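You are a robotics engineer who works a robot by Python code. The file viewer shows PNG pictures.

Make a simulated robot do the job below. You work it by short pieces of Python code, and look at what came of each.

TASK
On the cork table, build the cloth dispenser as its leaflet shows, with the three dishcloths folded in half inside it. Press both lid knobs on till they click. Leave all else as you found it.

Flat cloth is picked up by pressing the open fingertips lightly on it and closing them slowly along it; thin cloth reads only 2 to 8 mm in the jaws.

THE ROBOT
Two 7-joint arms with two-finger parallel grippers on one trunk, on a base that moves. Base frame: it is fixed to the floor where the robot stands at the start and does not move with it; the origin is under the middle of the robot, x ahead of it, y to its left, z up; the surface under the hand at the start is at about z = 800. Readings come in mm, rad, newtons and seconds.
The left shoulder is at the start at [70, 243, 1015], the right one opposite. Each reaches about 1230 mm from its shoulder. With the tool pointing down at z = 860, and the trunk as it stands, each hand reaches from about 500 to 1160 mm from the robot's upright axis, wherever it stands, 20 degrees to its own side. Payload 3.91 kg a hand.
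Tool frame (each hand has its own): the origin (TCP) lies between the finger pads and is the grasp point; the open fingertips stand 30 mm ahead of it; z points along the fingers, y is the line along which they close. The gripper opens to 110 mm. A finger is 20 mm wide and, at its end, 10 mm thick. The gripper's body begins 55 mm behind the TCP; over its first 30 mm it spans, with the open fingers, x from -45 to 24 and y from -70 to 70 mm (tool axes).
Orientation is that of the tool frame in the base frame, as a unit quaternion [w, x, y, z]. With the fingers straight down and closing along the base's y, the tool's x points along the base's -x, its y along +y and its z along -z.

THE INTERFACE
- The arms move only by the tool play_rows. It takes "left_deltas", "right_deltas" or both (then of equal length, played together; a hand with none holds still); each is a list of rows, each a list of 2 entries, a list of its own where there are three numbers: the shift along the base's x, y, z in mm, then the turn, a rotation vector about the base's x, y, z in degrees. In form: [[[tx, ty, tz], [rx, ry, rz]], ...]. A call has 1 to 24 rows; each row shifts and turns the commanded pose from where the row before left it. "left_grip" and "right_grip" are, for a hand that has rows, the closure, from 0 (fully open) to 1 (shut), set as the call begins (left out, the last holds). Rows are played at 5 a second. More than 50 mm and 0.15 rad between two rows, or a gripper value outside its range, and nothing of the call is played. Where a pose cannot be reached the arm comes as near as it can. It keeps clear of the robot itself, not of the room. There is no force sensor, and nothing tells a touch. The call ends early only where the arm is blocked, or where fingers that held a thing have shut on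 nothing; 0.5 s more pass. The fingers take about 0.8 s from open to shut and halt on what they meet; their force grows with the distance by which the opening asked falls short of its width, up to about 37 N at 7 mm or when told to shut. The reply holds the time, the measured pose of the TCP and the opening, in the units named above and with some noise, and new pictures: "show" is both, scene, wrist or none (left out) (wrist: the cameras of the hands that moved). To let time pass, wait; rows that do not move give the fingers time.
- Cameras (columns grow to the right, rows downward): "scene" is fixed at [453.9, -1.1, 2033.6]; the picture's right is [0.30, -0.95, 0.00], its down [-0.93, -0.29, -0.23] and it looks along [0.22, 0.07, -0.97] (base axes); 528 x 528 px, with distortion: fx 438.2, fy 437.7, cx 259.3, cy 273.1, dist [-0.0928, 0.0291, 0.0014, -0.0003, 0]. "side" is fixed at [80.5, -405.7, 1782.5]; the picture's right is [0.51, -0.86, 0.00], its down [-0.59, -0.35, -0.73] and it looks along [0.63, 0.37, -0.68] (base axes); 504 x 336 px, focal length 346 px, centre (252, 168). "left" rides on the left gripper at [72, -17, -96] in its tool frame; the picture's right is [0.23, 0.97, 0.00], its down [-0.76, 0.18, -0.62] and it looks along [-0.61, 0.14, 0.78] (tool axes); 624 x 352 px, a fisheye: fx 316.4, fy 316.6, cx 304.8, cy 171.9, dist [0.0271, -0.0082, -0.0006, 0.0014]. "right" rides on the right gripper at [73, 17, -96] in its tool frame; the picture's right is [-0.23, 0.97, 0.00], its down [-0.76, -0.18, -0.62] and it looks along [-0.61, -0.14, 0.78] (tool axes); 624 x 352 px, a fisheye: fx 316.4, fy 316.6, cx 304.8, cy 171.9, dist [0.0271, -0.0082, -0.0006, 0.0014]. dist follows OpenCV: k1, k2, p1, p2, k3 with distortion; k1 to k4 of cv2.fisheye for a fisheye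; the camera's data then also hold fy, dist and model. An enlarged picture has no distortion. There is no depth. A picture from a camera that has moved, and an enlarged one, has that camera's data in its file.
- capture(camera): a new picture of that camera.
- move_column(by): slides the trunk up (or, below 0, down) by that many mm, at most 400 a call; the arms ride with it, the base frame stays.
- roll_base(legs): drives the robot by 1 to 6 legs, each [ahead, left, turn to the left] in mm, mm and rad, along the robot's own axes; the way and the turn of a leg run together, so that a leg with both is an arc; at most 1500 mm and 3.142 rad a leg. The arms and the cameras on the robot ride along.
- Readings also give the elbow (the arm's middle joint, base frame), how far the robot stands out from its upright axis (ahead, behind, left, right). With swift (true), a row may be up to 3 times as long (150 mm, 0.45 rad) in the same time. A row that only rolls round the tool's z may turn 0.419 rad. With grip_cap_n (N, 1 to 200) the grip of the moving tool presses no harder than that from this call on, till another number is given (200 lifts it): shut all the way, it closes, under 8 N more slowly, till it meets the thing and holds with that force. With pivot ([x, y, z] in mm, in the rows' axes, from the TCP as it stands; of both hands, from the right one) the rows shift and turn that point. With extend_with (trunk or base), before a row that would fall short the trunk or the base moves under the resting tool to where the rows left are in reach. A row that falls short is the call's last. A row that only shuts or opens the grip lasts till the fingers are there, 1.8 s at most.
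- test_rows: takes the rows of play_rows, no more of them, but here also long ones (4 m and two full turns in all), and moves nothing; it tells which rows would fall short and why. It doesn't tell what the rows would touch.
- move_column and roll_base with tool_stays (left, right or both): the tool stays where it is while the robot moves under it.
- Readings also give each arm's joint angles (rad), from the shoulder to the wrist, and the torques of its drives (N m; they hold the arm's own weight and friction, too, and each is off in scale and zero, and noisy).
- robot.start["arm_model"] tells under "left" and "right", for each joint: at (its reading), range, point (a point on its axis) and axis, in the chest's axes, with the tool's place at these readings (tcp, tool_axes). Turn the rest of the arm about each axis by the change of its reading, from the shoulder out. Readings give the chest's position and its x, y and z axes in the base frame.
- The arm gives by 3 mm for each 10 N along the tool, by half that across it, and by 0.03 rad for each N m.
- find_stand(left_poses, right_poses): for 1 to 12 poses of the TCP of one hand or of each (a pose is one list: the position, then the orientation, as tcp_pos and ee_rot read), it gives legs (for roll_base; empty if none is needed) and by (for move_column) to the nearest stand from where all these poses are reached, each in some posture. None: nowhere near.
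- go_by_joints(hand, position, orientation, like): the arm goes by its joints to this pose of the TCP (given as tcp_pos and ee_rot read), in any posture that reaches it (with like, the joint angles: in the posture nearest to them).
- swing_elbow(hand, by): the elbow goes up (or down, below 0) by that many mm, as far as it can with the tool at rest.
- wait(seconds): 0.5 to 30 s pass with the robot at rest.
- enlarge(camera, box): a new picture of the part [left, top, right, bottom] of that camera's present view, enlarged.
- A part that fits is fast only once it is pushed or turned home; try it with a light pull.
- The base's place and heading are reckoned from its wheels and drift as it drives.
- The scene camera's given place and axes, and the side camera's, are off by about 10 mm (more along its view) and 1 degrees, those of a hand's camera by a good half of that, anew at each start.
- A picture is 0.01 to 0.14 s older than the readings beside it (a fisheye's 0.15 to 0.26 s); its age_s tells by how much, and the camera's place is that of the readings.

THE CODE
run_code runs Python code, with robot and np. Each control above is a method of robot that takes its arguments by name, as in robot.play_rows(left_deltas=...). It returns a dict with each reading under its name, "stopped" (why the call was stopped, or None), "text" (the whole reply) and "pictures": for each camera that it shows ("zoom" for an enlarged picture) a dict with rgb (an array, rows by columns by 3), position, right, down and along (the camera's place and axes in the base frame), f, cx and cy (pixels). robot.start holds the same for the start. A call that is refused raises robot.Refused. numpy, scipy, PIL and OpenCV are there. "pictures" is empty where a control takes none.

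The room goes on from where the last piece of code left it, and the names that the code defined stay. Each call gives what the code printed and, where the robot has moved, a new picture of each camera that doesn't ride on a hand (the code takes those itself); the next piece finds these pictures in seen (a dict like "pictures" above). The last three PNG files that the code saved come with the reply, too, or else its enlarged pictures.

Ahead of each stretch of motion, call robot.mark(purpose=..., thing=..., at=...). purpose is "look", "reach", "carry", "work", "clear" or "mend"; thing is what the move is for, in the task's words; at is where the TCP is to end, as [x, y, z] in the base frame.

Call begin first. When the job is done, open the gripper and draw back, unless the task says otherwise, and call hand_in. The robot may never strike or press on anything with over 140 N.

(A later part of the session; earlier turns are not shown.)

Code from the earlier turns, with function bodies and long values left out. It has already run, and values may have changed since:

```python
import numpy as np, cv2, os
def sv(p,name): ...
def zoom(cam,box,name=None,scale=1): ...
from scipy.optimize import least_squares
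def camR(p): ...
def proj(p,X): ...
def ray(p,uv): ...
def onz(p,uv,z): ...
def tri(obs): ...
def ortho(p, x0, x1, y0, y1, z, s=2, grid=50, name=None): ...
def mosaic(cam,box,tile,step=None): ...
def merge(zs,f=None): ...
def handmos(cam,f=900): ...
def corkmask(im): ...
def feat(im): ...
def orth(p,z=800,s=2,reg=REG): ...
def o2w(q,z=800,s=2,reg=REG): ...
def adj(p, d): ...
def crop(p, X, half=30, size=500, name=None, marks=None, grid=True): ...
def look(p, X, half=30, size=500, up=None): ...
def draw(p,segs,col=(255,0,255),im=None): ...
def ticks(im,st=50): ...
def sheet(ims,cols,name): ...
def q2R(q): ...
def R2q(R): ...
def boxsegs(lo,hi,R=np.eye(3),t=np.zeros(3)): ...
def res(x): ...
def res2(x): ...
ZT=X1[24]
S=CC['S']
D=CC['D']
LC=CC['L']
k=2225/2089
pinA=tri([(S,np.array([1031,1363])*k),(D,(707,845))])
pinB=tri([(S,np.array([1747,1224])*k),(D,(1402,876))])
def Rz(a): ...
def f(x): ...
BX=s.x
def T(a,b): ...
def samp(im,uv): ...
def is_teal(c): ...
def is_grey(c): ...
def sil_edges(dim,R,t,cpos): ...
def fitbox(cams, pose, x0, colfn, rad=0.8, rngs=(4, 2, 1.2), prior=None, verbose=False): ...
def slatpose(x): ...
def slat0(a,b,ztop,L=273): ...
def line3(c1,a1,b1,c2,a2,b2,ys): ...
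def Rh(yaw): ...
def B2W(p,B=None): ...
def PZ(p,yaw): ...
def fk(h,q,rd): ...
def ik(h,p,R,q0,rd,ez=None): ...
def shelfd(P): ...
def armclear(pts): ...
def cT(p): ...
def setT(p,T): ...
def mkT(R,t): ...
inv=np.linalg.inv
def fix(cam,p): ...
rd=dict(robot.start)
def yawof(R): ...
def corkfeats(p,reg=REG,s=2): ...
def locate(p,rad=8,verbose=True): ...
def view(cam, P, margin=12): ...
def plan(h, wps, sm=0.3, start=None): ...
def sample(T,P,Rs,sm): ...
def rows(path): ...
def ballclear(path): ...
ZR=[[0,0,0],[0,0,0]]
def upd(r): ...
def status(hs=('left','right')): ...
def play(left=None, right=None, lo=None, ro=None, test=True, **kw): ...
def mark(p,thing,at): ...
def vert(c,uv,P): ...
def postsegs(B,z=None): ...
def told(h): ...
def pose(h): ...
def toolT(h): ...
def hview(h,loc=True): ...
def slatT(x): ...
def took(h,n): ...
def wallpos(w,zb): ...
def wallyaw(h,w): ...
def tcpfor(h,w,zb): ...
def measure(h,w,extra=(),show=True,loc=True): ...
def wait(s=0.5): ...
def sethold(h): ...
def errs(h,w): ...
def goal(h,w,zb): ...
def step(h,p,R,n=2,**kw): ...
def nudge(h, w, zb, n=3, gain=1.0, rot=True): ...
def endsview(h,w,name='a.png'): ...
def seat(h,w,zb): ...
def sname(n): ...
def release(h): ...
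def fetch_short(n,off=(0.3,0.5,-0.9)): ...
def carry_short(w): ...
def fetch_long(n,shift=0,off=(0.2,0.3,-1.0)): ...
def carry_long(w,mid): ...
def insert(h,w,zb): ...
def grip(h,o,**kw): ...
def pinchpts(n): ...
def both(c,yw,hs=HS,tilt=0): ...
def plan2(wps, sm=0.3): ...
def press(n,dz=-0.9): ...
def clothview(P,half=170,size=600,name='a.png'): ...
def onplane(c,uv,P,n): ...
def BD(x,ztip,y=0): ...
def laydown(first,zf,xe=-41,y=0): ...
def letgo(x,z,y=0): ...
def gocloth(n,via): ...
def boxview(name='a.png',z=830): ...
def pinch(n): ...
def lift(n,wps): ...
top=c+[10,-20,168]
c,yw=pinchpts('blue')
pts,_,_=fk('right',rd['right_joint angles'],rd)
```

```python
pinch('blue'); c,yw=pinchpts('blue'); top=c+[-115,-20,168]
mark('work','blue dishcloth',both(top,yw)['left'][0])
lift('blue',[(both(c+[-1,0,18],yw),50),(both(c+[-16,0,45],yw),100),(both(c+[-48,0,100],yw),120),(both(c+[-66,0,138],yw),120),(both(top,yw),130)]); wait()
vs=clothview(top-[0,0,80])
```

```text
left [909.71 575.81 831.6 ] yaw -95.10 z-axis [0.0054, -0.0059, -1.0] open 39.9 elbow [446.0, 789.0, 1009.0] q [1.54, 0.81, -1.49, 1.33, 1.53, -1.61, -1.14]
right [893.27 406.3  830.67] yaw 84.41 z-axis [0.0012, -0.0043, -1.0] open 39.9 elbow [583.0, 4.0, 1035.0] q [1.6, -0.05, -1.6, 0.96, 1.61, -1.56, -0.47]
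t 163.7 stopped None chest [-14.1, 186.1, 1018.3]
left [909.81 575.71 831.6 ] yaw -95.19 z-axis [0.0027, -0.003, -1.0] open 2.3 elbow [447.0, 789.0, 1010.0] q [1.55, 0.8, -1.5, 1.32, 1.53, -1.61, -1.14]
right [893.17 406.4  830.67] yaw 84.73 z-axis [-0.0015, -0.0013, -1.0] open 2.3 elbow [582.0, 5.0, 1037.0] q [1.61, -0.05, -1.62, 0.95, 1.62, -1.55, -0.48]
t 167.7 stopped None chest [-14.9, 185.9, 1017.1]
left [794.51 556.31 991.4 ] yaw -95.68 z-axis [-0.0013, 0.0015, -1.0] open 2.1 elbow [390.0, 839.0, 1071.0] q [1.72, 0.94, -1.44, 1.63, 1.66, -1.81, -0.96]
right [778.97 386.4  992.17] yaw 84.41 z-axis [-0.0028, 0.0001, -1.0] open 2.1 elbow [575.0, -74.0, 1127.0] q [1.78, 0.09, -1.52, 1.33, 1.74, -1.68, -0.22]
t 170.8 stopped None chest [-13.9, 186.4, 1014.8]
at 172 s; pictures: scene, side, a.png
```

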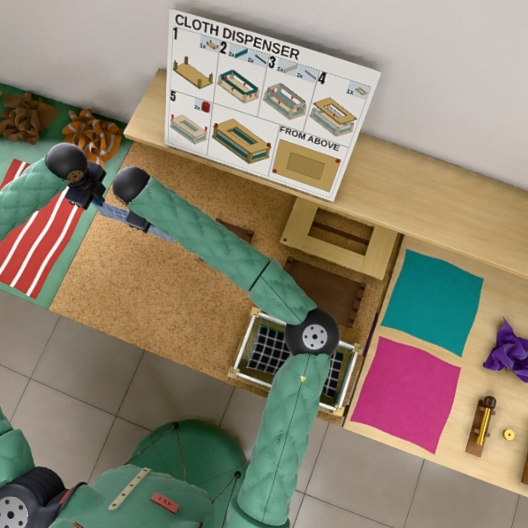

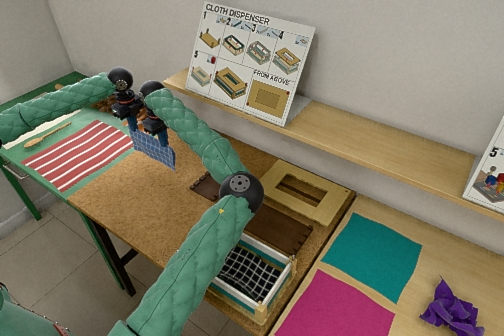

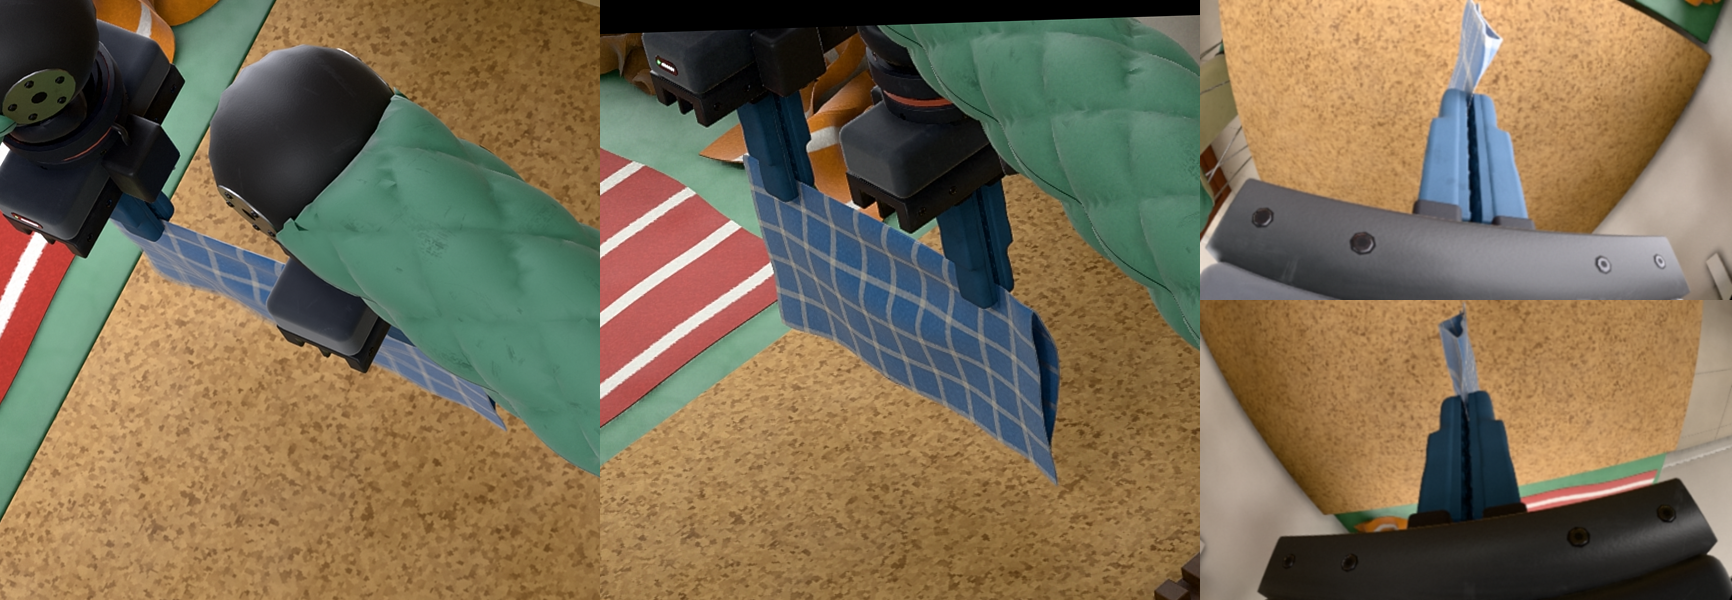

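```python
mark('carry','blue dishcloth',BD(-47,843)['left'][0])
laydown([(BD(150,966,300),200),(BD(140,960,60),220)],843,-47,-1); wait()
vs=clothview(B2W([0,0,830]))
```

```text
left [503.41  18.31 872.8 ] yaw -93.40 z-axis [0.0014, -0.0015, -1.0] open 2.1 elbow [578.0, 516.0, 1053.0] q [1.64, 0.24, -1.52, 2.05, 1.65, -1.59, 0.18]
right [ 492.87 -150.6   873.37] yaw 86.44 z-axis [0.0001, 0.0028, -1.0] open 2.1 elbow [225.0, -571.0, 1031.0] q [1.64, 1.3, -1.52, 2.4, 1.67, -1.64, -0.41]
t 179.3 stopped None chest [-16.8, 178.6, 1014.8]
at 180 s; pictures: scene, side, a.png
```

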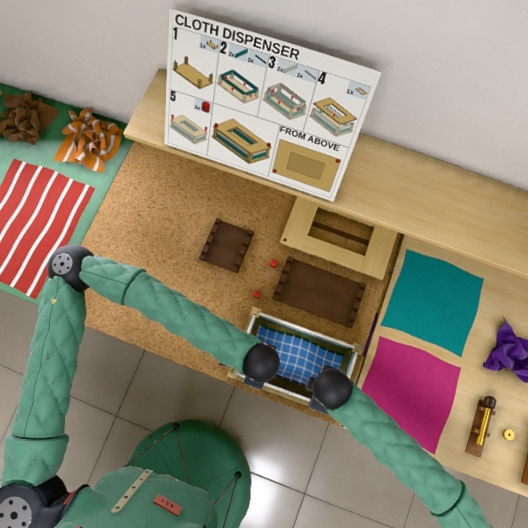

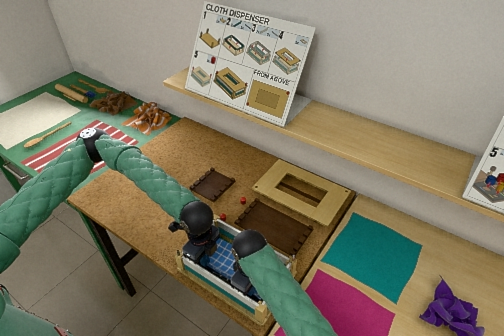

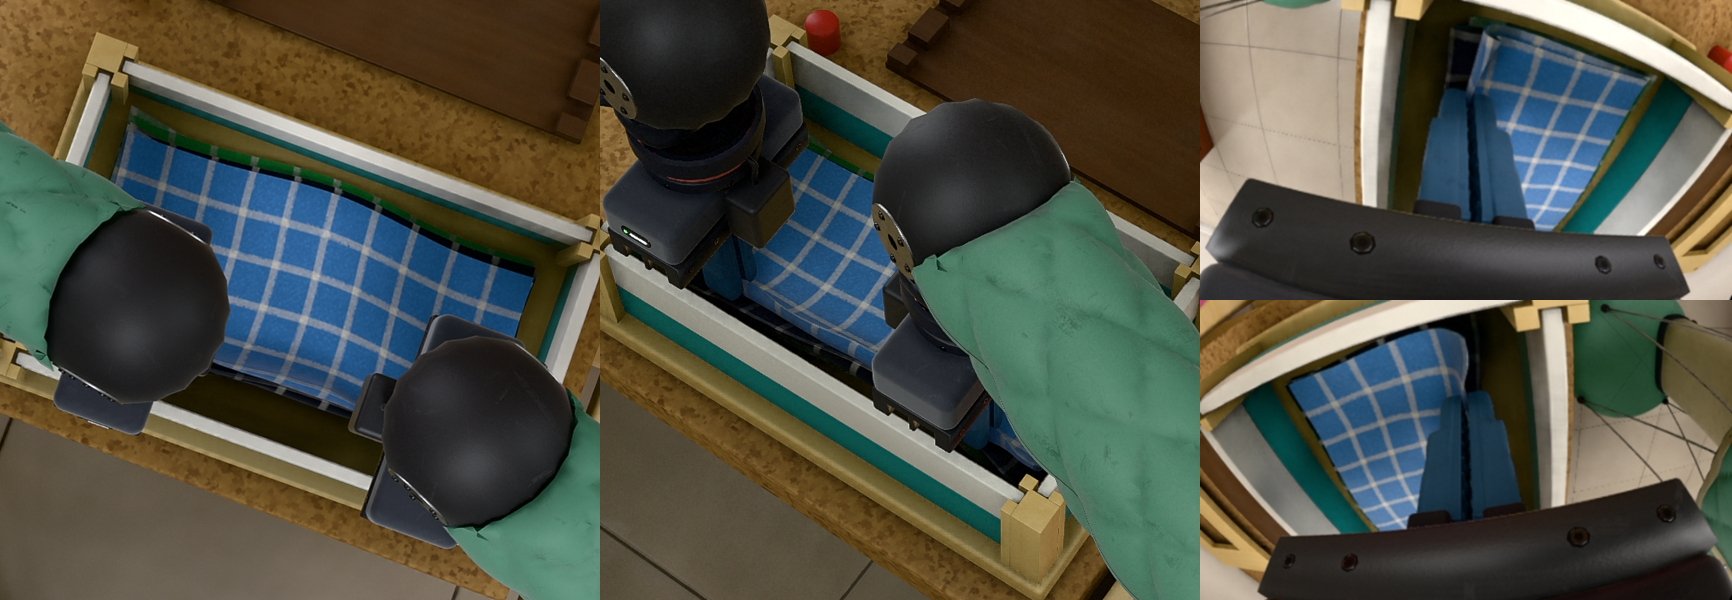

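```python
D2=view('side',[[860,70,820],[1070,60,820],[830,-260,820],[1050,-280,820]]); S2=view('scene',[[860,70,820],[1000,60,820],[830,-260,820],[1000,-280,820],[690,90,820]])
ZL=819.8
ims=[]
for P in ([878.7,51.1,ZL],[1030,-256,ZL],[850,-243,ZL],[1052,37,ZL]):
    for c_ in (D2,S2): ims.append(look(c_,P,30,400))
VL=ims
sheet([ticks(v['rgb']) for v in ims],4,'a.png'); ortho(D2,820,1100,-300,100,ZL,3,50,'b.png');
```

```text
at 180 s; pictures: a.png, b.png
```

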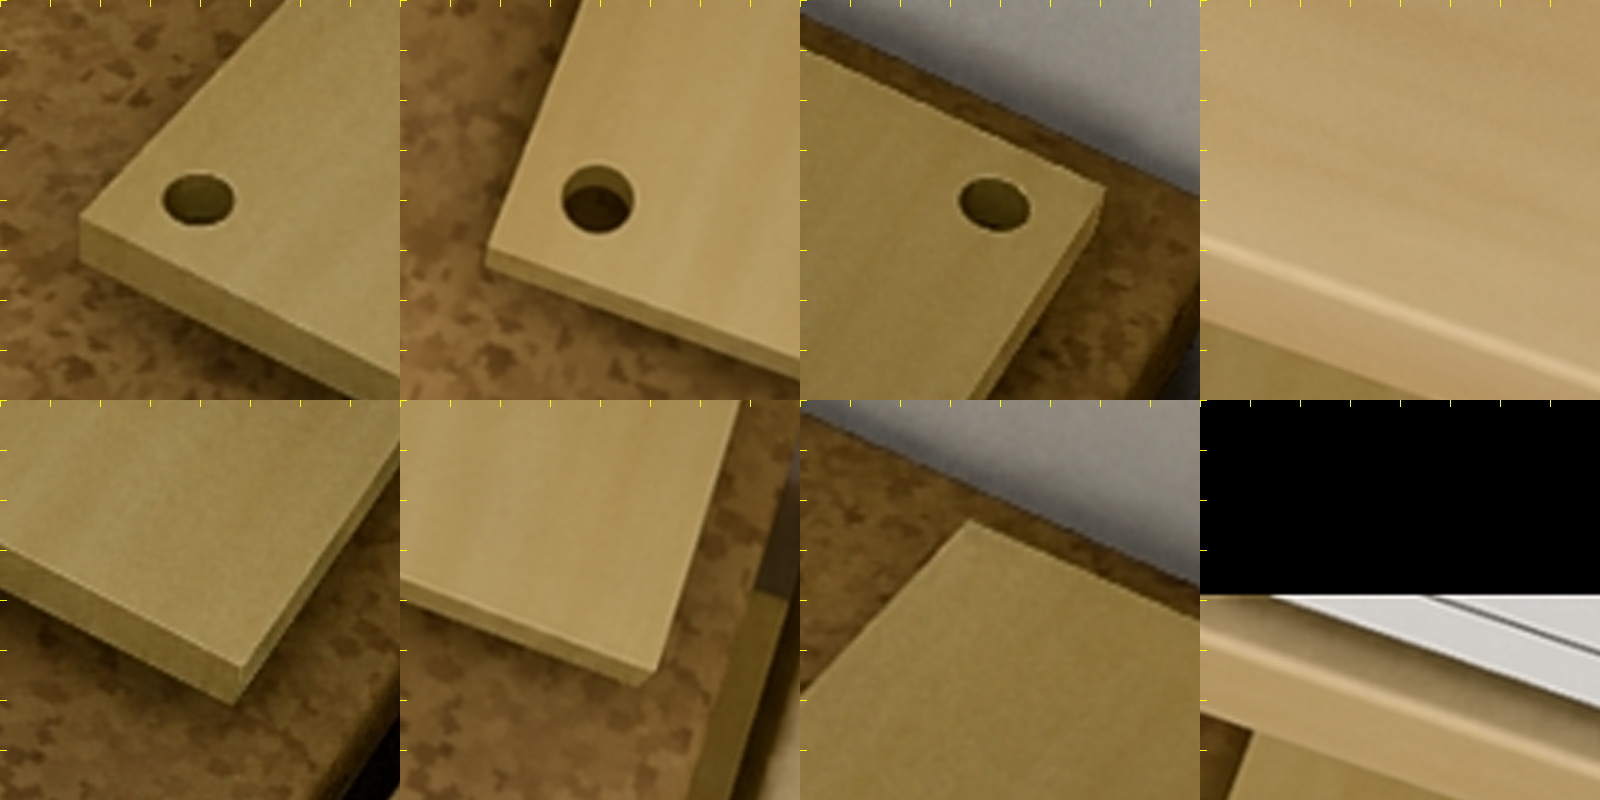

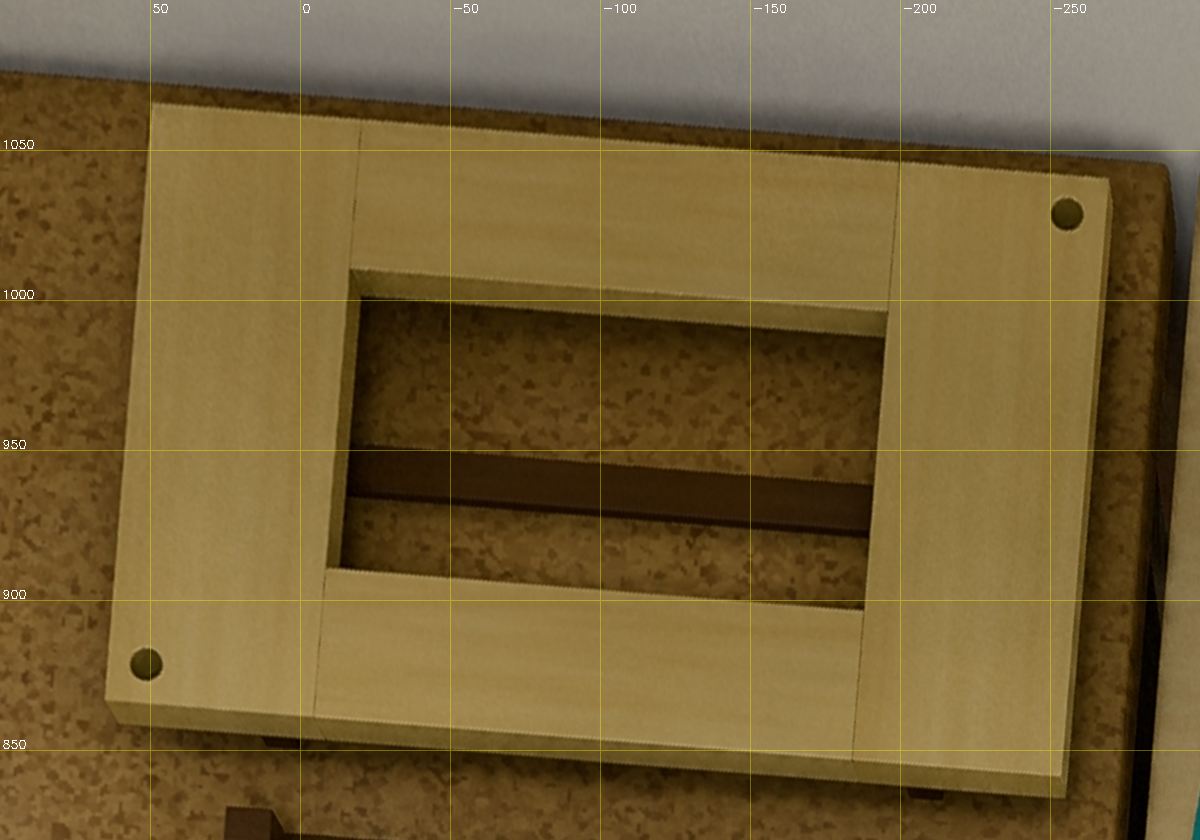

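```python
h1,_=tri([(VL[0],(198.7,199.5)),(VL[1],(198.3,199.3))]); cnl,_=tri([(VL[0],(79,214)),(VL[1],(89,245))]); cnr,_=tri([(VL[4],(243,267)),(VL[5],(258,269))])
print(h1,cnl,cnr); ZL=np.mean([h1[2],cnl[2],cnr[2]])
h2=onz(VL[2],(194.5,204),ZL); cfr=onz(VL[2],(306,187),ZL); cfl=onz(VL[6],(170,119),ZL); print(h2,cfr,cfl,np.linalg.norm(h1-h2),np.linalg.norm(pinA[0]-pinB[0]))
lc=(h1+h2)/2; e=(cnl-cnr)+(cfl-cfr); lyaw=np.degrees(np.arctan2(e[1],e[0]))-90; print(lc,lyaw)
for p in(h1,h2,cnl,cnr,cfr,cfl): print(Rz(-lyaw)@(p-lc))
print('thick',vert(VL[4],(233,307),cnr))
from scipy.spatial import ConvexHull
def knobpts(x,R=np.eye(3)):
    cx,cy,zb,r,H=x[:5]; a=np.linspace(0,2*np.pi,72,endpoint=False); o=[]
    for dr,z in((1.5,0),(.45,.45),(0,1.5),(0,H-1.5),(.45,H-.45),(1.5,H)): o.append(np.c_[(r-dr)*np.cos(a),(r-dr)*np.sin(a),np.full(72,z)])
    return np.vstack(o)@R.T+[cx,cy,zb]
def rededge(v):
    im=v['rgb'].astype(np.float32); red=(im[...,0]-im[...,1]*1.0)/(im[...,0]+im[...,1]+20)
    m=(cv2.GaussianBlur(red,(0,0),1)>0.42).astype(np.uint8); cs,_=cv2.findContours(m,cv2.RETR_EXTERNAL,cv2.CHAIN_APPROX_NONE)
    if not cs: return np.zeros((0,2))
    c=max(cs,key=cv2.contourArea)[:,0,:].astype(float); n=c-c.mean(0); n/=np.linalg.norm(n,axis=1)[:,None]+1e-9
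    o=samp(v['rgb'],c+n*7); ok=(o[:,2]<o[:,0]*0.95)&(o.max(1)>35)&(c.min(1)>3)&(c.max(1)<v['rgb'].shape[0]-4)
    return (c+n*.5)[ok][::3]
def fitknob(cams,x0,prior,R=np.eye(3),name=None):
    x0=np.array(x0,float); vs=[look(c,[x0[0],x0[1],x0[2]+11],25,400) for c in cams]; es=[rededge(v) for v in vs]
    def f(x):
        P=knobpts(x,R); o=[]
        for v,e in zip(vs,es):
            if len(e): eq=ConvexHull(proj(v,P)).equations; o.append((e@eq[:,:2].T+eq[:,2]).max(1)/8/.2)
        return np.r_[np.concatenate(o),(x-x0)/np.array(prior)]
    x=least_squares(f,x0,loss='cauchy',f_scale=4,diff_step=None,x_scale=1).x; s=least_squares(f,x,loss='cauchy'); x=s.x
    ims=[]
    for v,e in zip(vs,es):
        im=v['rgb'].copy(); q=proj(v,knobpts(x,R)); cv2.polylines(im,[np.round(q[ConvexHull(q).vertices]*16).astype(np.int32)],True,(0,255,255),1,cv2.LINE_AA,4); ims.append(im)
    print('knob',x,[len(e) for e in es],'%.2f'%(np.median(np.abs(s.fun))*.2)); return x,ims
K1,i1=fitknob([S,D,LC],[699,84.8,ZT,11,22],[3,3,.3,1,2]); K2,i2=fitknob([S2,D2,LC],[802.4,63.6,ZT,11,22],[3,3,.3,1,2])
sheet(i1+i2,3,'a.png')
```

```text
[878.78  51.37 819.69] [867.03  65.22 820.02] [ 841.99 -253.79  819.53]
[1028.84 -255.53  819.75] [1040.85 -269.39  819.75] [1066.11   49.24  819.75] 341.63359115374203 341.8924898826508
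[ 953.81 -102.08  819.72] -4.5104875501451716
[-86.87 147.08  -0.03]
[  86.87 -147.08    0.03]
[-99.67 159.96   0.3 ]
[ -99.55 -160.04   -0.19]
[  99.92 -159.94    0.03]
[100.05 159.68   0.03]
thick [ 841.95 -253.63  809.41]
knob [700.16  85.25 795.99  10.32  21.9 ] [182, 214, 185] 0.34
knob [802.88  63.98 796.28  10.5   21.78] [203, 216, 193] 0.18
at 180 s; pictures: a.png
```

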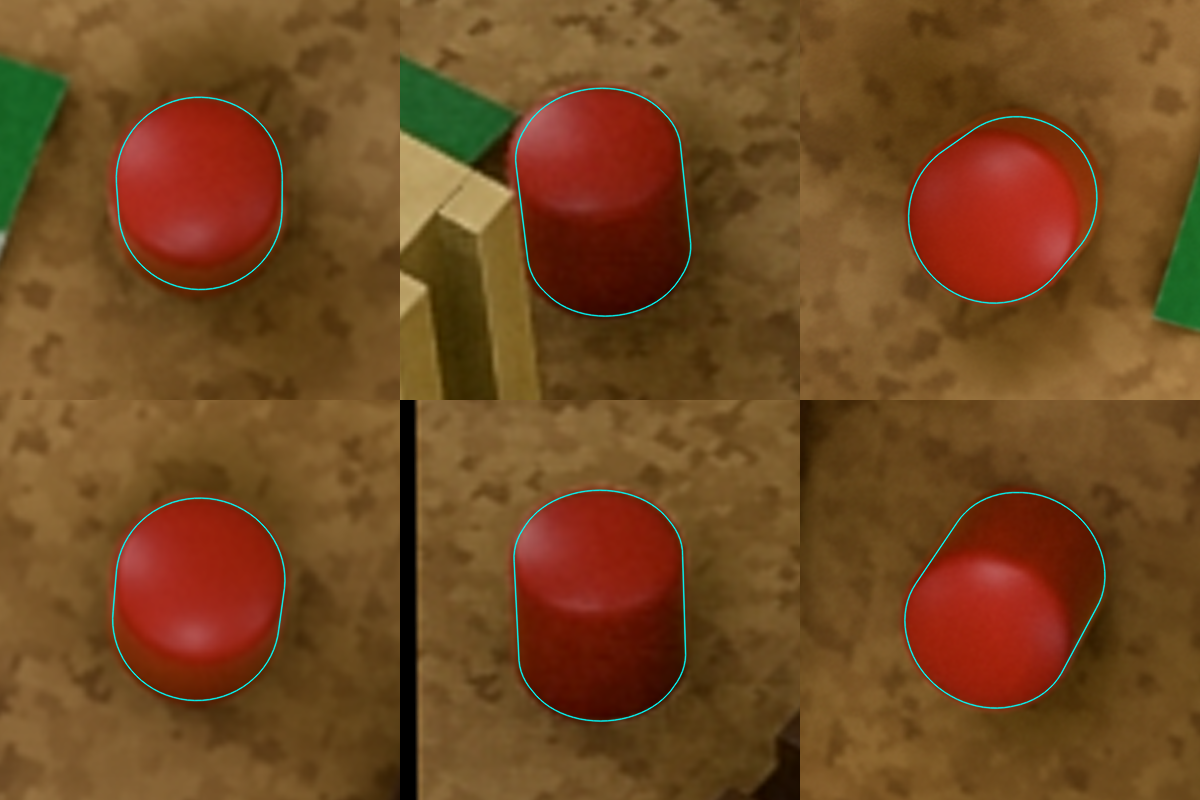

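```python
mark('clear','blue dishcloth',BD(-47,925)['left'][0])
play(left=[ZR],right=[ZR],lo=14,ro=14,grip_cap_n=200,test=False)
play(**plan2([(BD(-54,849,-1),40),(BD(-53,880,-1),90),(BD(-40,927,-1),150)]))
LG=lc+Rz(lyaw)@[-75,0,0]; LG[2]=835
K1p=np.array([700,85.5,ZT+36]); K2p=np.array([802.9,64.0,ZT+36])
mark('reach','lid',LG+[0,0,23])
pr=plan('right',[([640,-145,958],lyaw+90,230),([765,-125,925],None,230),([832,-97,867],None,180),(LG+[0,0,23],None,110)])
pl=plan('left',[([560,70,965],-65,200),([685,100,950],-10,200),(K1p+[0,0,70],-3.5,150),(K1p+[0,0,32],None,110)])
play(left=pl,right=pr,lo=40,ro=68); wait(); hl=hview('left'); hr=hview('right'); status()
boxview();
sheet([look(hl,pose('left')[0]+[0,0,-40],70,500),look(hr,pose('right')[0]+[0,0,-30],90,500)],2,'b.png')
```

```text
left [503.11  17.91 872.3 ] yaw -93.49 z-axis [0.0, 0.0, -1.0] open 14.1 elbow [578.0, 516.0, 1053.0] q [1.64, 0.24, -1.52, 2.05, 1.65, -1.59, 0.18]
right [ 492.47 -151.1   872.67] yaw 86.44 z-axis [-0.0013, 0.0043, -1.0] open 14.1 elbow [224.0, -572.0, 1030.0] q [1.64, 1.3, -1.52, 2.4, 1.67, -1.64, -0.41]
t 180.4 stopped None chest [-16.8, 178.4, 1014.8]
left [510.71  18.21 957.6 ] yaw -93.49 z-axis [0.0, 0.0, -1.0] open 14.1 elbow [573.0, 516.0, 1102.0] q [1.72, 0.24, -1.44, 2.01, 1.77, -1.66, 0.16]
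right [ 500.07 -151.9   957.77] yaw 86.44 z-axis [-0.0001, -0.0028, -1.0] open 14.1 elbow [237.0, -565.0, 1056.0] q [1.75, 1.27, -1.44, 2.34, 1.82, -1.75, -0.41]
t 182.3 stopped None chest [-16.7, 178.5, 1015.0]
left [700.21  85.11 865.2 ] yaw -3.44 z-axis [-0.0018, 0.0061, -1.0] open 40.1 elbow [563.0, 572.0, 1078.0] q [1.7, 0.34, -1.63, 1.74, 1.67, -1.54, 1.33]
right [878.97 -95.9  857.37] yaw 85.38 z-axis [0.0, 0.0, -1.0] open 68.2 elbow [470.0, -396.0, 1038.0] q [1.62, 0.74, -1.57, 1.47, 1.6, -1.6, -0.76]
t 185.8 stopped None chest [-13.5, 180.0, 1015.2]
locate 997 of 1007 [-0.94 -0.86  0.18 -0.02 -0.01 -0.03] med 0.12
left true-told tcp [-0.35 -1.4  -0.01] [-0.03 -0.08 -0.03]
locate 347 of 347 [-0.18  1.08  0.37 -0.03  0.07 -0.01] med 0.11
right true-told tcp [ 0.29 -2.37  0.3 ] [ 0.06  0.05 -0.01]
left [699.05  84.2  866.09] yaw -3.44 z-axis [-0.0018, 0.0061, -1.0] open 40.1 elbow [563.0, 572.0, 1079.0] q [1.7, 0.34, -1.63, 1.74, 1.67, -1.54, 1.33]
right [877.89 -95.87 857.9 ] yaw 85.38 z-axis [0.0028, -0.0001, -1.0] open 68.2 elbow [469.0, -396.0, 1038.0] q [1.62, 0.74, -1.57, 1.47, 1.6, -1.6, -0.76]
t 186.3 stopped None chest [-13.7, 180.1, 1015.2]
at 186 s; pictures: scene, side, a.png, b.png
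```

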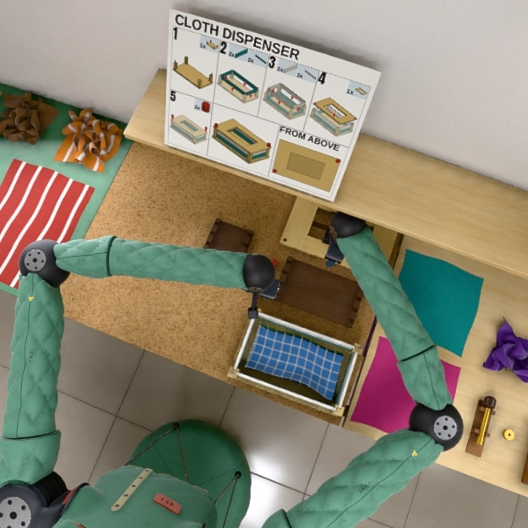

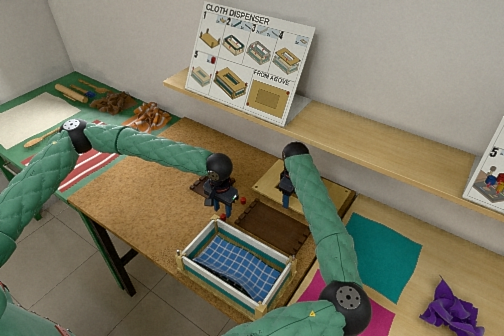

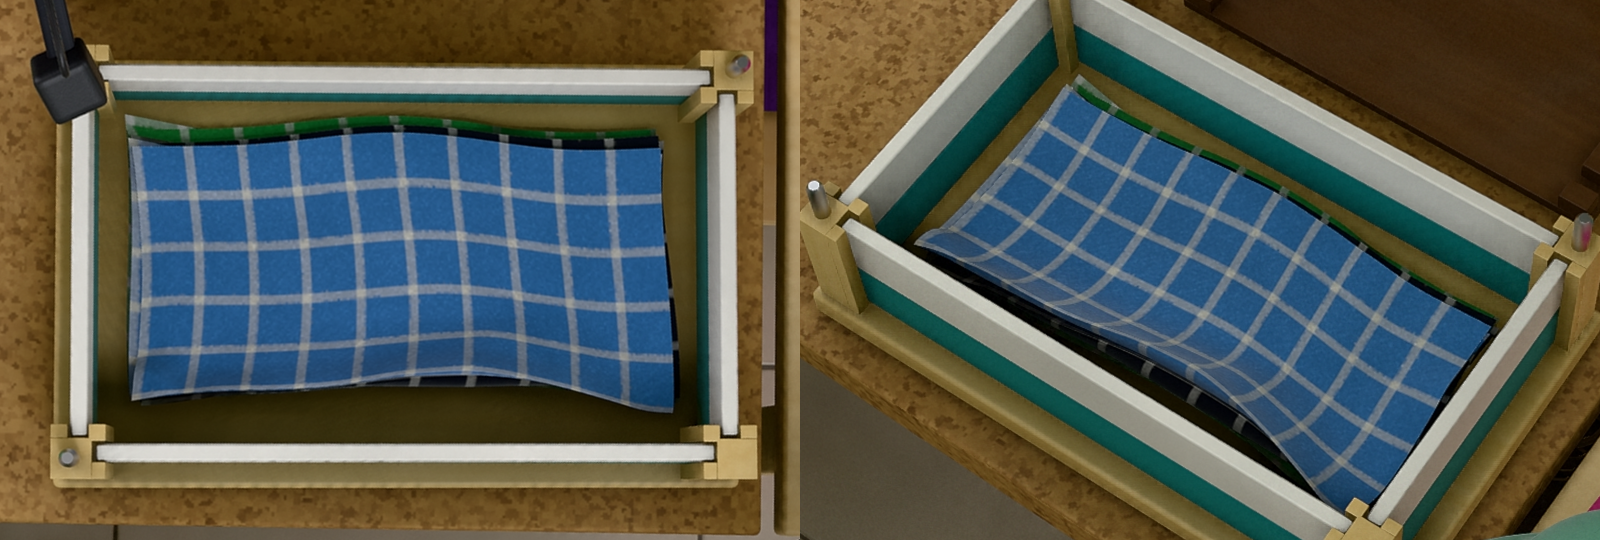

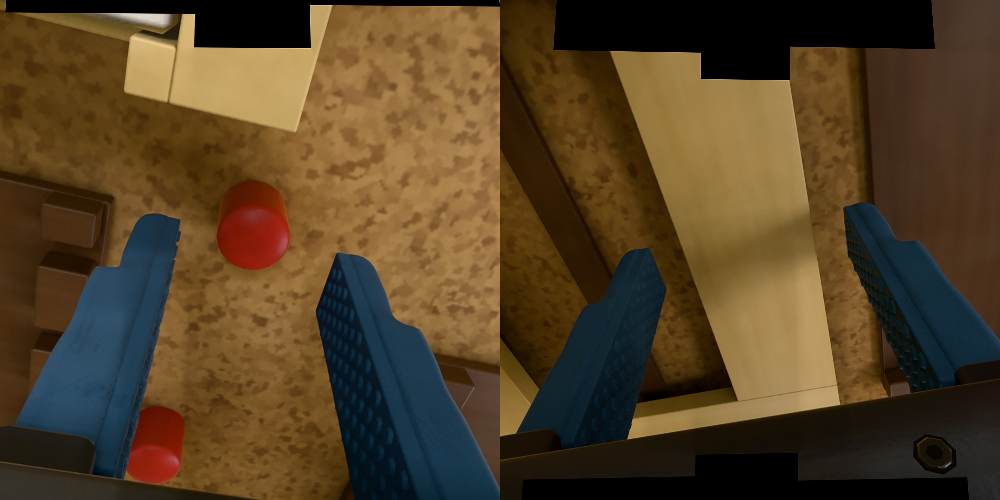

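```python
s_,d_=boxview('c.png')
A=look(s_,B2W([0,0,830]),185,800,up=Rz(BX[2])@[1,0,0]); Bv=look(d_,B2W([0,0,845]),185,800)
for a in((411,371),(466,367),(521,370)):
    best=sorted([tri([(A,(a[0],a[1]+130)),(Bv,(b[0]-800,b[1]+130))]) for b in((1098,338),(1141,352),(1180,366),(1220,380),(1255,420))],key=lambda r:r[1][0])[0]; print(best)
print('rack corner',onz(S,np.array([1256,955])*k,804))
def knobedge(v,q):
    # q: predicted silhouette polygon; strongest colour step along its normal, red inside, not finger-blue outside
    c=q.mean(0); eq=ConvexHull(q).equations; out=[]
    for a in np.linspace(0,2*np.pi,90,endpoint=False):
        d=np.array([np.cos(a),np.sin(a)]); den=eq[:,:2]@d; t=np.where(den>1e-6,-(eq[:,:2]@c+eq[:,2])/np.maximum(den,1e-6),1e9); j=t.argmin(); p=c+d*t[j]; n=eq[j,:2]
        ss=np.arange(-26,26.1,1.); col=samp(v['rgb'],p+ss[:,None]*n)+4; ch=np.log(col[:,0]/col[:,1]); g=ch[:-6]-ch[6:]
        i=int(g[6:-6].argmax())+6; ins=col[i-3]; o=col[min(i+10,len(col)-1)]
        if g[i]<0.15 or ins[0]<1.9*ins[1] or o[2]>o[0]*1.02 or o.max()<30: continue
        lo,hi=col[max(i-4,0)],col[min(i+10,len(col)-1)]; pr=((col-lo)@(hi-lo))/max((hi-lo)@(hi-lo),1); kk=np.arange(max(i-4,0),min(i+10,len(col)-1))
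        out.append(p+n*(ss[kk[0]]+np.sum(1-pr[kk].clip(0,1))-.5))
    return np.array(out).reshape(-1,2)
def fitknob(cams,x0,prior,R=np.eye(3)):
    x0=np.array(x0,float); x=x0.copy(); vs=[look(c,[x0[0],x0[1],x0[2]+11],25,400) for c in cams]
    for it in range(2):
        es=[knobedge(v,proj(v,knobpts(x,R))) for v in vs]
        def f(x):
            P=knobpts(x,R); o=[]
            for v,e in zip(vs,es):
                if len(e): eq=ConvexHull(proj(v,P)).equations; o.append((e@eq[:,:2].T+eq[:,2]).max(1)/8/.2)
            return np.r_[np.concatenate(o),(x-x0)/np.array(prior)]
        s=least_squares(f,x,loss='cauchy',f_scale=(3,1)[it]); x=s.x
    ims=[]
    for v,e in zip(vs,es):
        im=v['rgb'].copy(); q=proj(v,knobpts(x,R)); cv2.polylines(im,[np.round(q[ConvexHull(q).vertices]*16).astype(np.int32)],True,(0,255,255),1,cv2.LINE_AA,4); ims.append(im)
    print('knob',x,[len(e) for e in es],'%.2f'%(np.median(np.abs(s.fun))*.2)); return x,ims
K1,i1=fitknob([S,D,LC,hl],[700,85.5,ZT,11,22],[3,3,1,1,2]); K2,i2=fitknob([S2,D2,LC,hl],[802.9,64,ZT,11,22],[3,3,1,1,2])
sheet(i1+i2,4,'c.png')
K1p[:2]=K1[:2]; K2p[:2]=K2[:2]
mark('reach','lid',LG)
play(left=plan('left',[(K1p+[0,0,18],-3.5,60),(K1p,None,60)]),right=plan('right',[(LG+[0,0,16],lyaw+90,50),(LG,None,50)]))
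```

```text
(array([496.43, -68.78, 843.56]), [1.6518362304203018, 1.6518362304203984])
(array([495.5 , -92.28, 853.96]), [2.880806031221878, 2.880806031221775])
(array([ 497.31, -123.68,  826.22]), [2.2973717302866477, 2.2973717302867063])
rack corner [701.56  39.34 804.  ]
knob [699.52  85.33 796.33  10.81  22.22] [90, 84, 90, 90] 0.10
knob [802.54  63.99 796.51  10.79  21.93] [90, 86, 90, 64] 0.09
left [699.15  85.6  833.39] yaw -3.44 z-axis [-0.0001, -0.002, -1.0] open 40.1 elbow [564.0, 574.0, 1059.0] q [1.66, 0.35, -1.64, 1.75, 1.63, -1.51, 1.34]
right [878.59 -96.07 834.9 ] yaw 85.38 z-axis [0.0028, -0.0001, -1.0] open 68.2 elbow [470.0, -397.0, 1026.0] q [1.6, 0.74, -1.57, 1.47, 1.58, -1.58, -0.76]
t 187.5 stopped None chest [-13.6, 180.1, 1015.2]
at 188 s; pictures: scene, side, c.png
```

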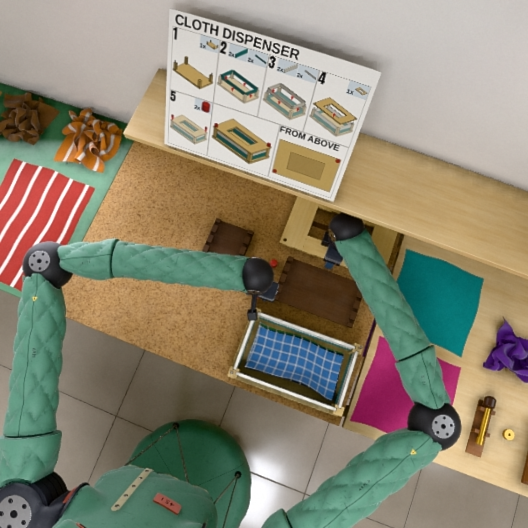

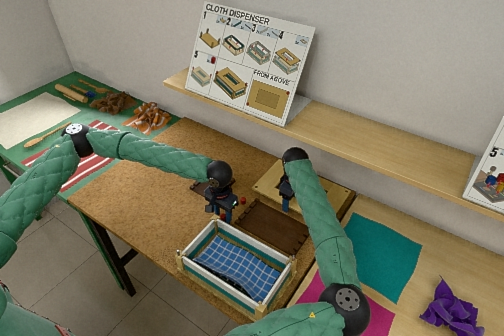

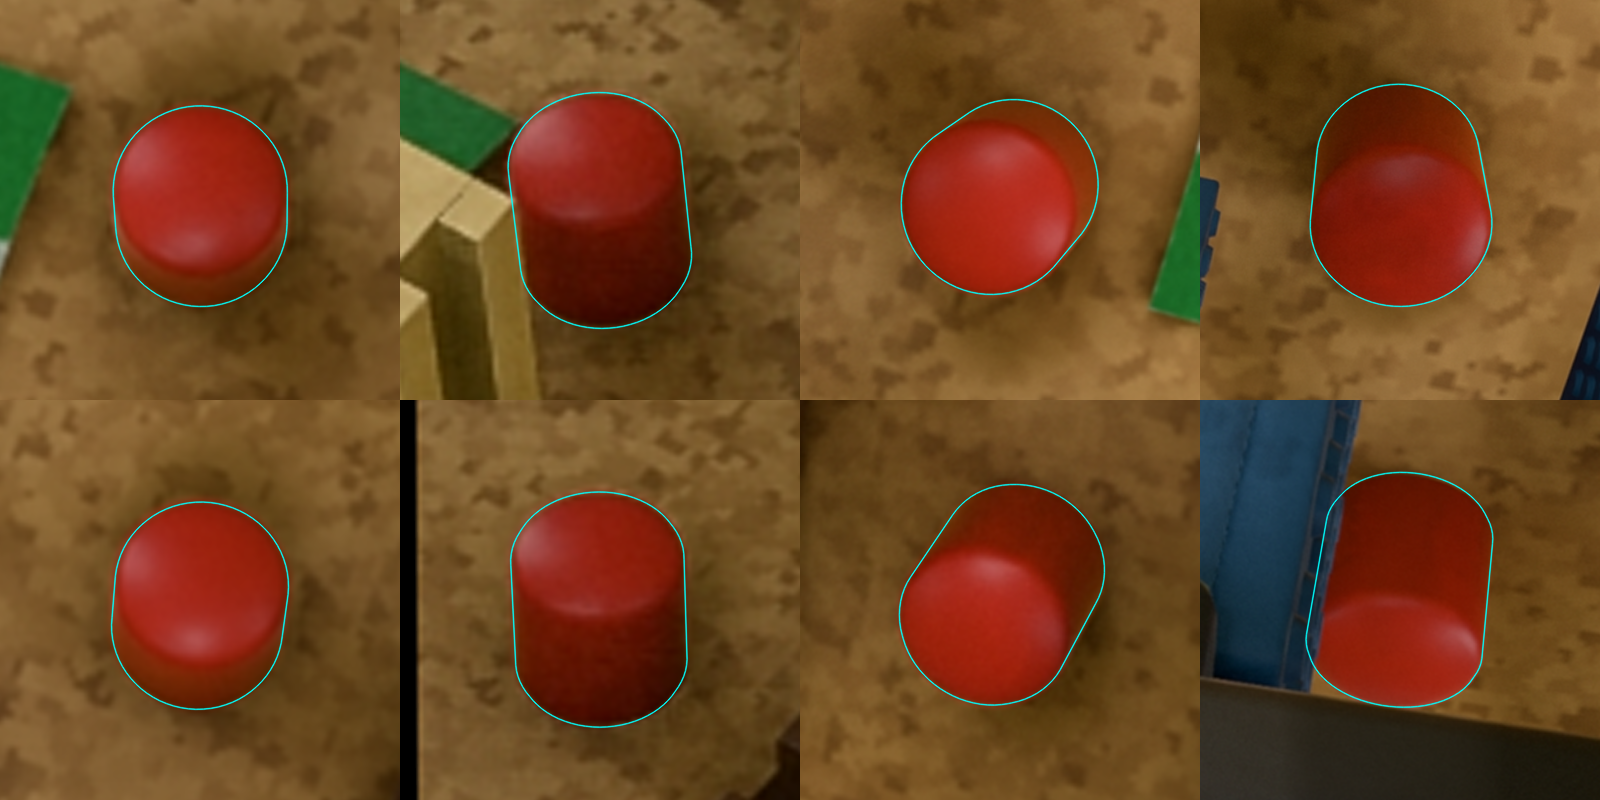

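```python
play(left=[ZR]*5,right=[ZR]*5,lo=0,ro=0,test=False)
assert 18<rd['left_gripper_width']<24 and 45<rd['right_gripper_width']<52
TL0=inv(mkT(pose('right')[1],pose('right')[0]))@mkT(Rz(lyaw),lc)   # lid top centre in the tool frame
KH={'left':(inv(mkT(pose('left')[1],pose('left')[0]))@[K1[0],K1[1],K1[2],1])[:3]}; print(TL0,KH)
t=pose('right')[0]; tl=pose('left')[0]
mark('carry','lid',t+[-45,0,36])
play(left=plan('left',[(tl+[0,5,50],None,140),([670,140,945],None,220),([560,235,965],None,220)]),
     right=plan('right',[(t+[0,0,3],None,10),(t+[0,0,6],None,10),(t+[0,0,19],None,40),(t+[-45,0,36],None,70)]))
wait()
def lidsegs(T):
    return boxsegs([-100,-160,-10.2],[100,160,0],T[:3,:3],T[:3,3])+boxsegs([-50,-90,-10.2],[50,90,0],T[:3,:3],T[:3,3])
T=mkT(pose('right')[1],pose('right')[0])@TL0
pts=[(T@[a,b,0,1])[:3] for a in(-100,100) for b in(-160,160)]; d_=view('side',pts)
sv(draw(d_,lidsegs(T)),'a.png')
```

```text
left [699.45  85.6  833.39] yaw -3.44 z-axis [-0.0001, -0.002, -1.0] open 20.8 elbow [565.0, 574.0, 1058.0] q [1.66, 0.35, -1.64, 1.75, 1.63, -1.51, 1.34]
right [878.79 -96.37 835.1 ] yaw 85.54 z-axis [0.0001, 0.0028, -1.0] open 49.6 elbow [470.0, -397.0, 1026.0] q [1.59, 0.74, -1.57, 1.47, 1.58, -1.58, -0.76]
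t 189.1 stopped None chest [-13.7, 180.1, 1015.2]
[[  0.    -1.    -0.    -0.1 ]
 [ -1.    -0.     0.   -75.24]
 [ -0.     0.    -1.    15.38]
 [  0.     0.     0.     1.  ]] {'left': array([-0.08, -0.19, 37.06])}
left [560.25 235.2  965.39] yaw -3.44 z-axis [-0.0021, -0.0019, -1.0] open 20.8 elbow [478.0, 732.0, 1126.0] q [1.82, 0.67, -1.53, 2.16, 1.83, -1.62, 1.44]
right [834.19 -95.77 871.2 ] yaw 85.38 z-axis [-0.0015, -0.0014, -1.0] open 49.6 elbow [448.0, -422.0, 1042.0] q [1.64, 0.8, -1.56, 1.59, 1.61, -1.62, -0.7]
t 191.7 stopped None chest [-14.5, 181.2, 1014.9]
at 192 s; pictures: scene, side, a.png
```

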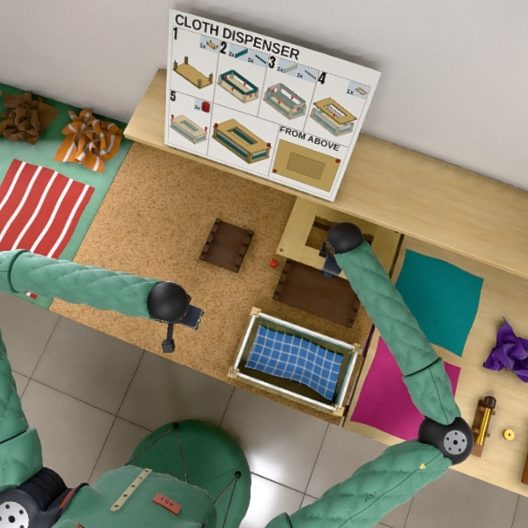

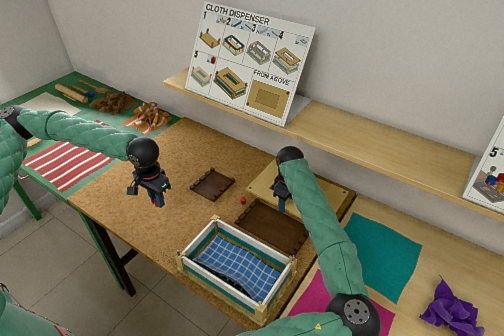

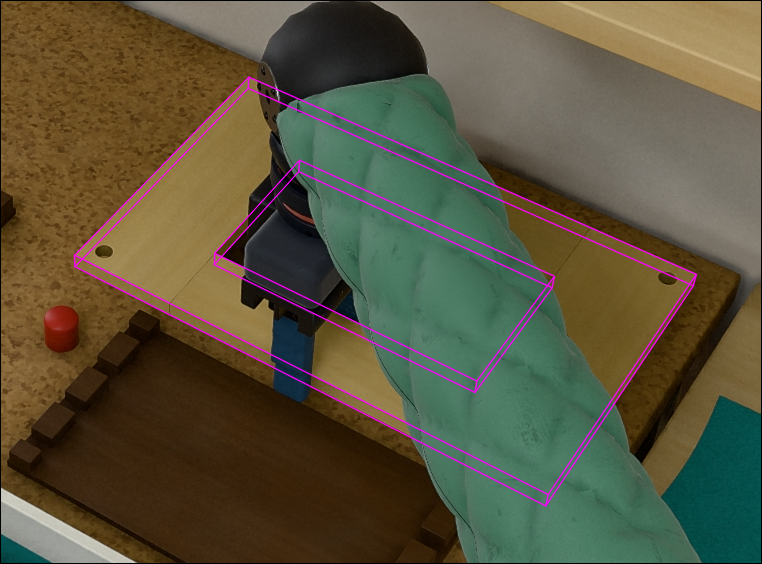

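```python
PA,PB=pinA[0].copy(),pinB[0].copy(); pm=(PA+PB)/2
pyaw=np.degrees(np.arctan2(*(PA-PB)[1::-1])-np.arctan2(147.08,-86.87)); print(pm,pyaw)
def lidgoal(zb): T=mkT(Rz(pyaw),[pm[0],pm[1],zb+10.2])@inv(TL0); return T[:3,3],T[:3,:3]
p,R=lidgoal(908); mark('carry','lid',p)
path=plan('right',[([765,-92,935],None,150),([700,-85,955],R,180),(p+[25,0,22],R,180),(p+[0,0,14],R,80),(p,R,50)],0.4)
print(robot.test_rows(right_deltas=rows(path)[:24])['text'],len(path[0]))
play(right=path); wait(); hr=hview('right')
def lidviews():
    T=mkT(pose('right')[1],pose('right')[0])@TL0; H=[(T@[-86.87*s,147.08*s,0,1])[:3] for s in(1,-1)]; V=[]
    for cam in('scene','side'):
        c=view(cam,H+[PA,PB])
        V+=[look(c,h_,25,450) for h_ in H]
    return T,H,V
T,H,VH=lidviews(); print(H,PA,PB)
def circ(c,r,z=None):
    a=np.linspace(0,2*np.pi,25); P=np.c_[c[0]+r*np.cos(a),c[1]+r*np.sin(a),np.full(25,c[2] if z is None else z)]; return list(zip(P[:-1],P[1:]))
sheet([ticks(draw(v,circ(H[i%2],5.5)+lidsegs(T))) for i,v in enumerate(VH)],4,'a.png')
```

```text
[545.13 -68.5  902.5 ] -3.4367387856622633
every row is in reach 17
right [469.89 -64.17 933.7 ] yaw 86.92 z-axis [0.0001, 0.0028, -1.0] open 49.6 elbow [306.0, -533.0, 1065.0] q [1.74, 1.13, -1.47, 2.44, 1.81, -1.68, -0.19]
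t 195.7 stopped None chest [-16.5, 180.7, 1013.8]
locate 928 of 948 [ 0.38  0.71 -0.45 -0.11  0.06 -0.01] med 0.20
right true-told tcp [ 0.08 -2.34 -0.21] [-0.04 -0.09 -0.05]
[array([466.21,  83.56, 918.11]), array([ 623.62, -219.65,  918.12])] [467.17  83.64 902.72] [ 623.08 -220.63  902.27]
at 196 s; pictures: scene, side, a.png
```

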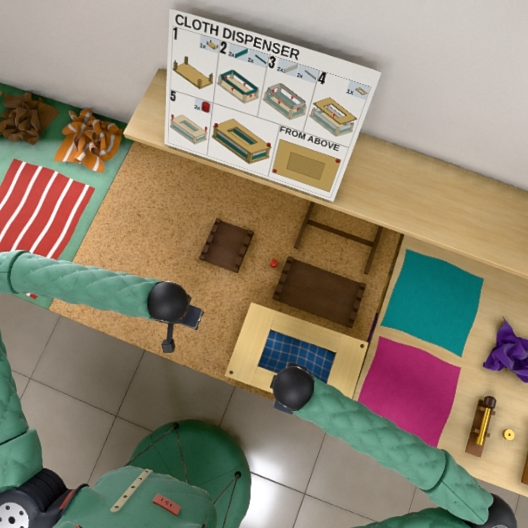

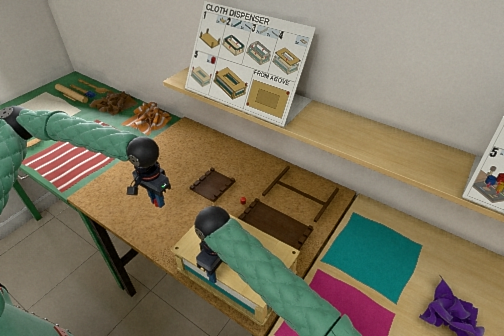

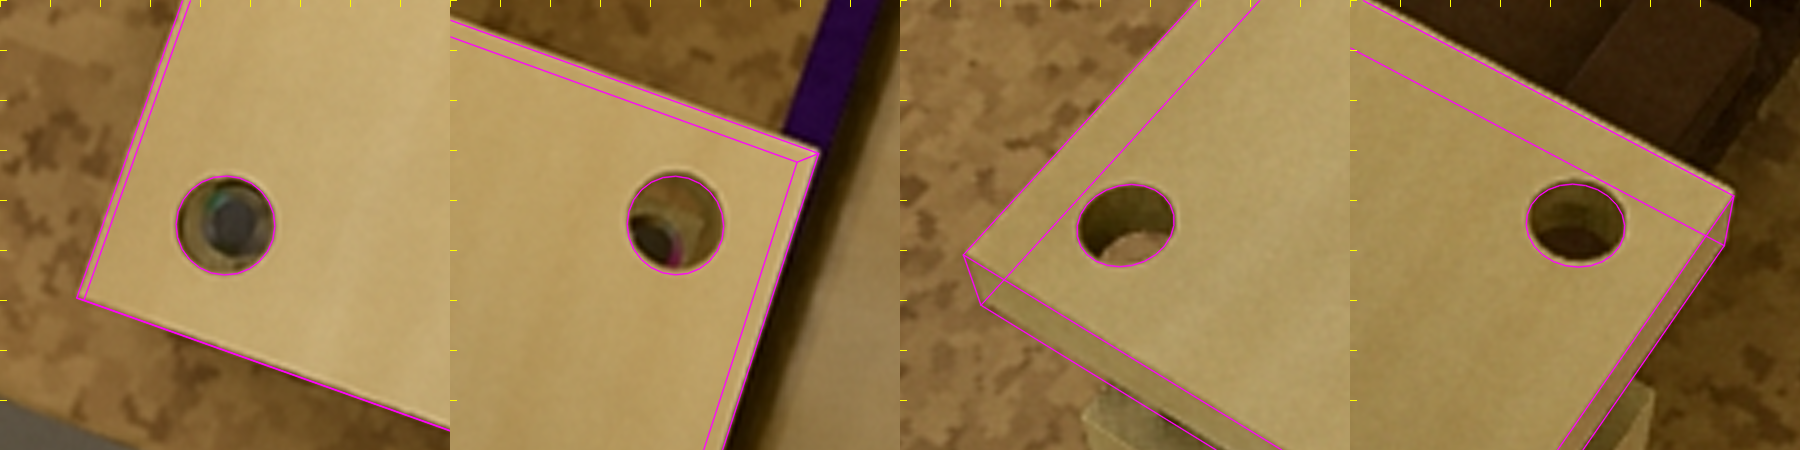

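```python
hA=tri([(VH[0],(226,226)),(VH[2],(226,224))])[0]; hB=tri([(VH[1],(226,221)),(VH[3],(226,221.5))])[0]; print(hA-PA,hB-PB)
HT=[(inv(toolT('right'))@np.r_[h_,1])[:3] for h_ in(hA,hB)]
def liderr():
    a,b=[(toolT('right')@np.r_[h_,1])[:3] for h_ in HT]; print('holes',(a-PA)[:2],a[2]-10.2,(b-PB)[:2],b[2]-10.2); return a,b
def lidnudge(zb,n,gain):
    a,b=liderr(); dy=np.degrees(np.arctan2(*(PA-PB)[1::-1])-np.arctan2(*(a-b)[1::-1]))*gain; t=told('right')[0]; m=(a+b)/2
    m2=t+Rz(dy)@(m-t); d=pm-m2; d[:2]=(m+(pm-m)*gain-m2)[:2]; d[2]=zb+10.2-m[2]
    play(right=[[[float(d[0]*(i==0)),float(d[1]*(i==0)),float(d[2]/n)],[0,0,float(dy*(i==0))]] for i in range(n)],test=False); return liderr()
mark('carry','lid',lidgoal(881.2)[0])
lidnudge(904,2,0.8); a,b=lidnudge(896,3,0.5)
T,H,VH=lidviews(); sheet([ticks(draw(v,circ(H[i%2],5.5)+lidsegs(T))) for i,v in enumerate(VH)],4,'a.png')
```

```text
[-1.01 -0.28 15.77] [ 0.96  1.05 15.97]
holes [-1.01 -0.28] 908.290072520049 [0.96 1.05] 908.0415706009408
right [469.58 -63.54 928.69] yaw 86.44 z-axis [0.0016, 0.007, -1.0] open 49.6 elbow [306.0, -533.0, 1062.0] q [1.74, 1.13, -1.47, 2.44, 1.8, -1.67, -0.18]
t 196.9 stopped None chest [-16.5, 180.7, 1013.8]
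holes [0.05 0.41] 904.0957884953243 [-0.56  0.41] 902.8088388235393
holes [0.05 0.41] 904.0957884953243 [-0.56  0.41] 902.8088388235393
right [469.98 -64.64 921.89] yaw 86.44 z-axis [0.0016, 0.007, -1.0] open 49.6 elbow [304.0, -534.0, 1059.0] q [1.73, 1.13, -1.48, 2.44, 1.79, -1.66, -0.18]
t 198.0 stopped None chest [-16.6, 180.7, 1013.9]
holes [ 0.45 -0.69] 897.2957884953244 [-0.16 -0.69] 896.0088388235393
at 198 s; pictures: scene, side, a.png
```

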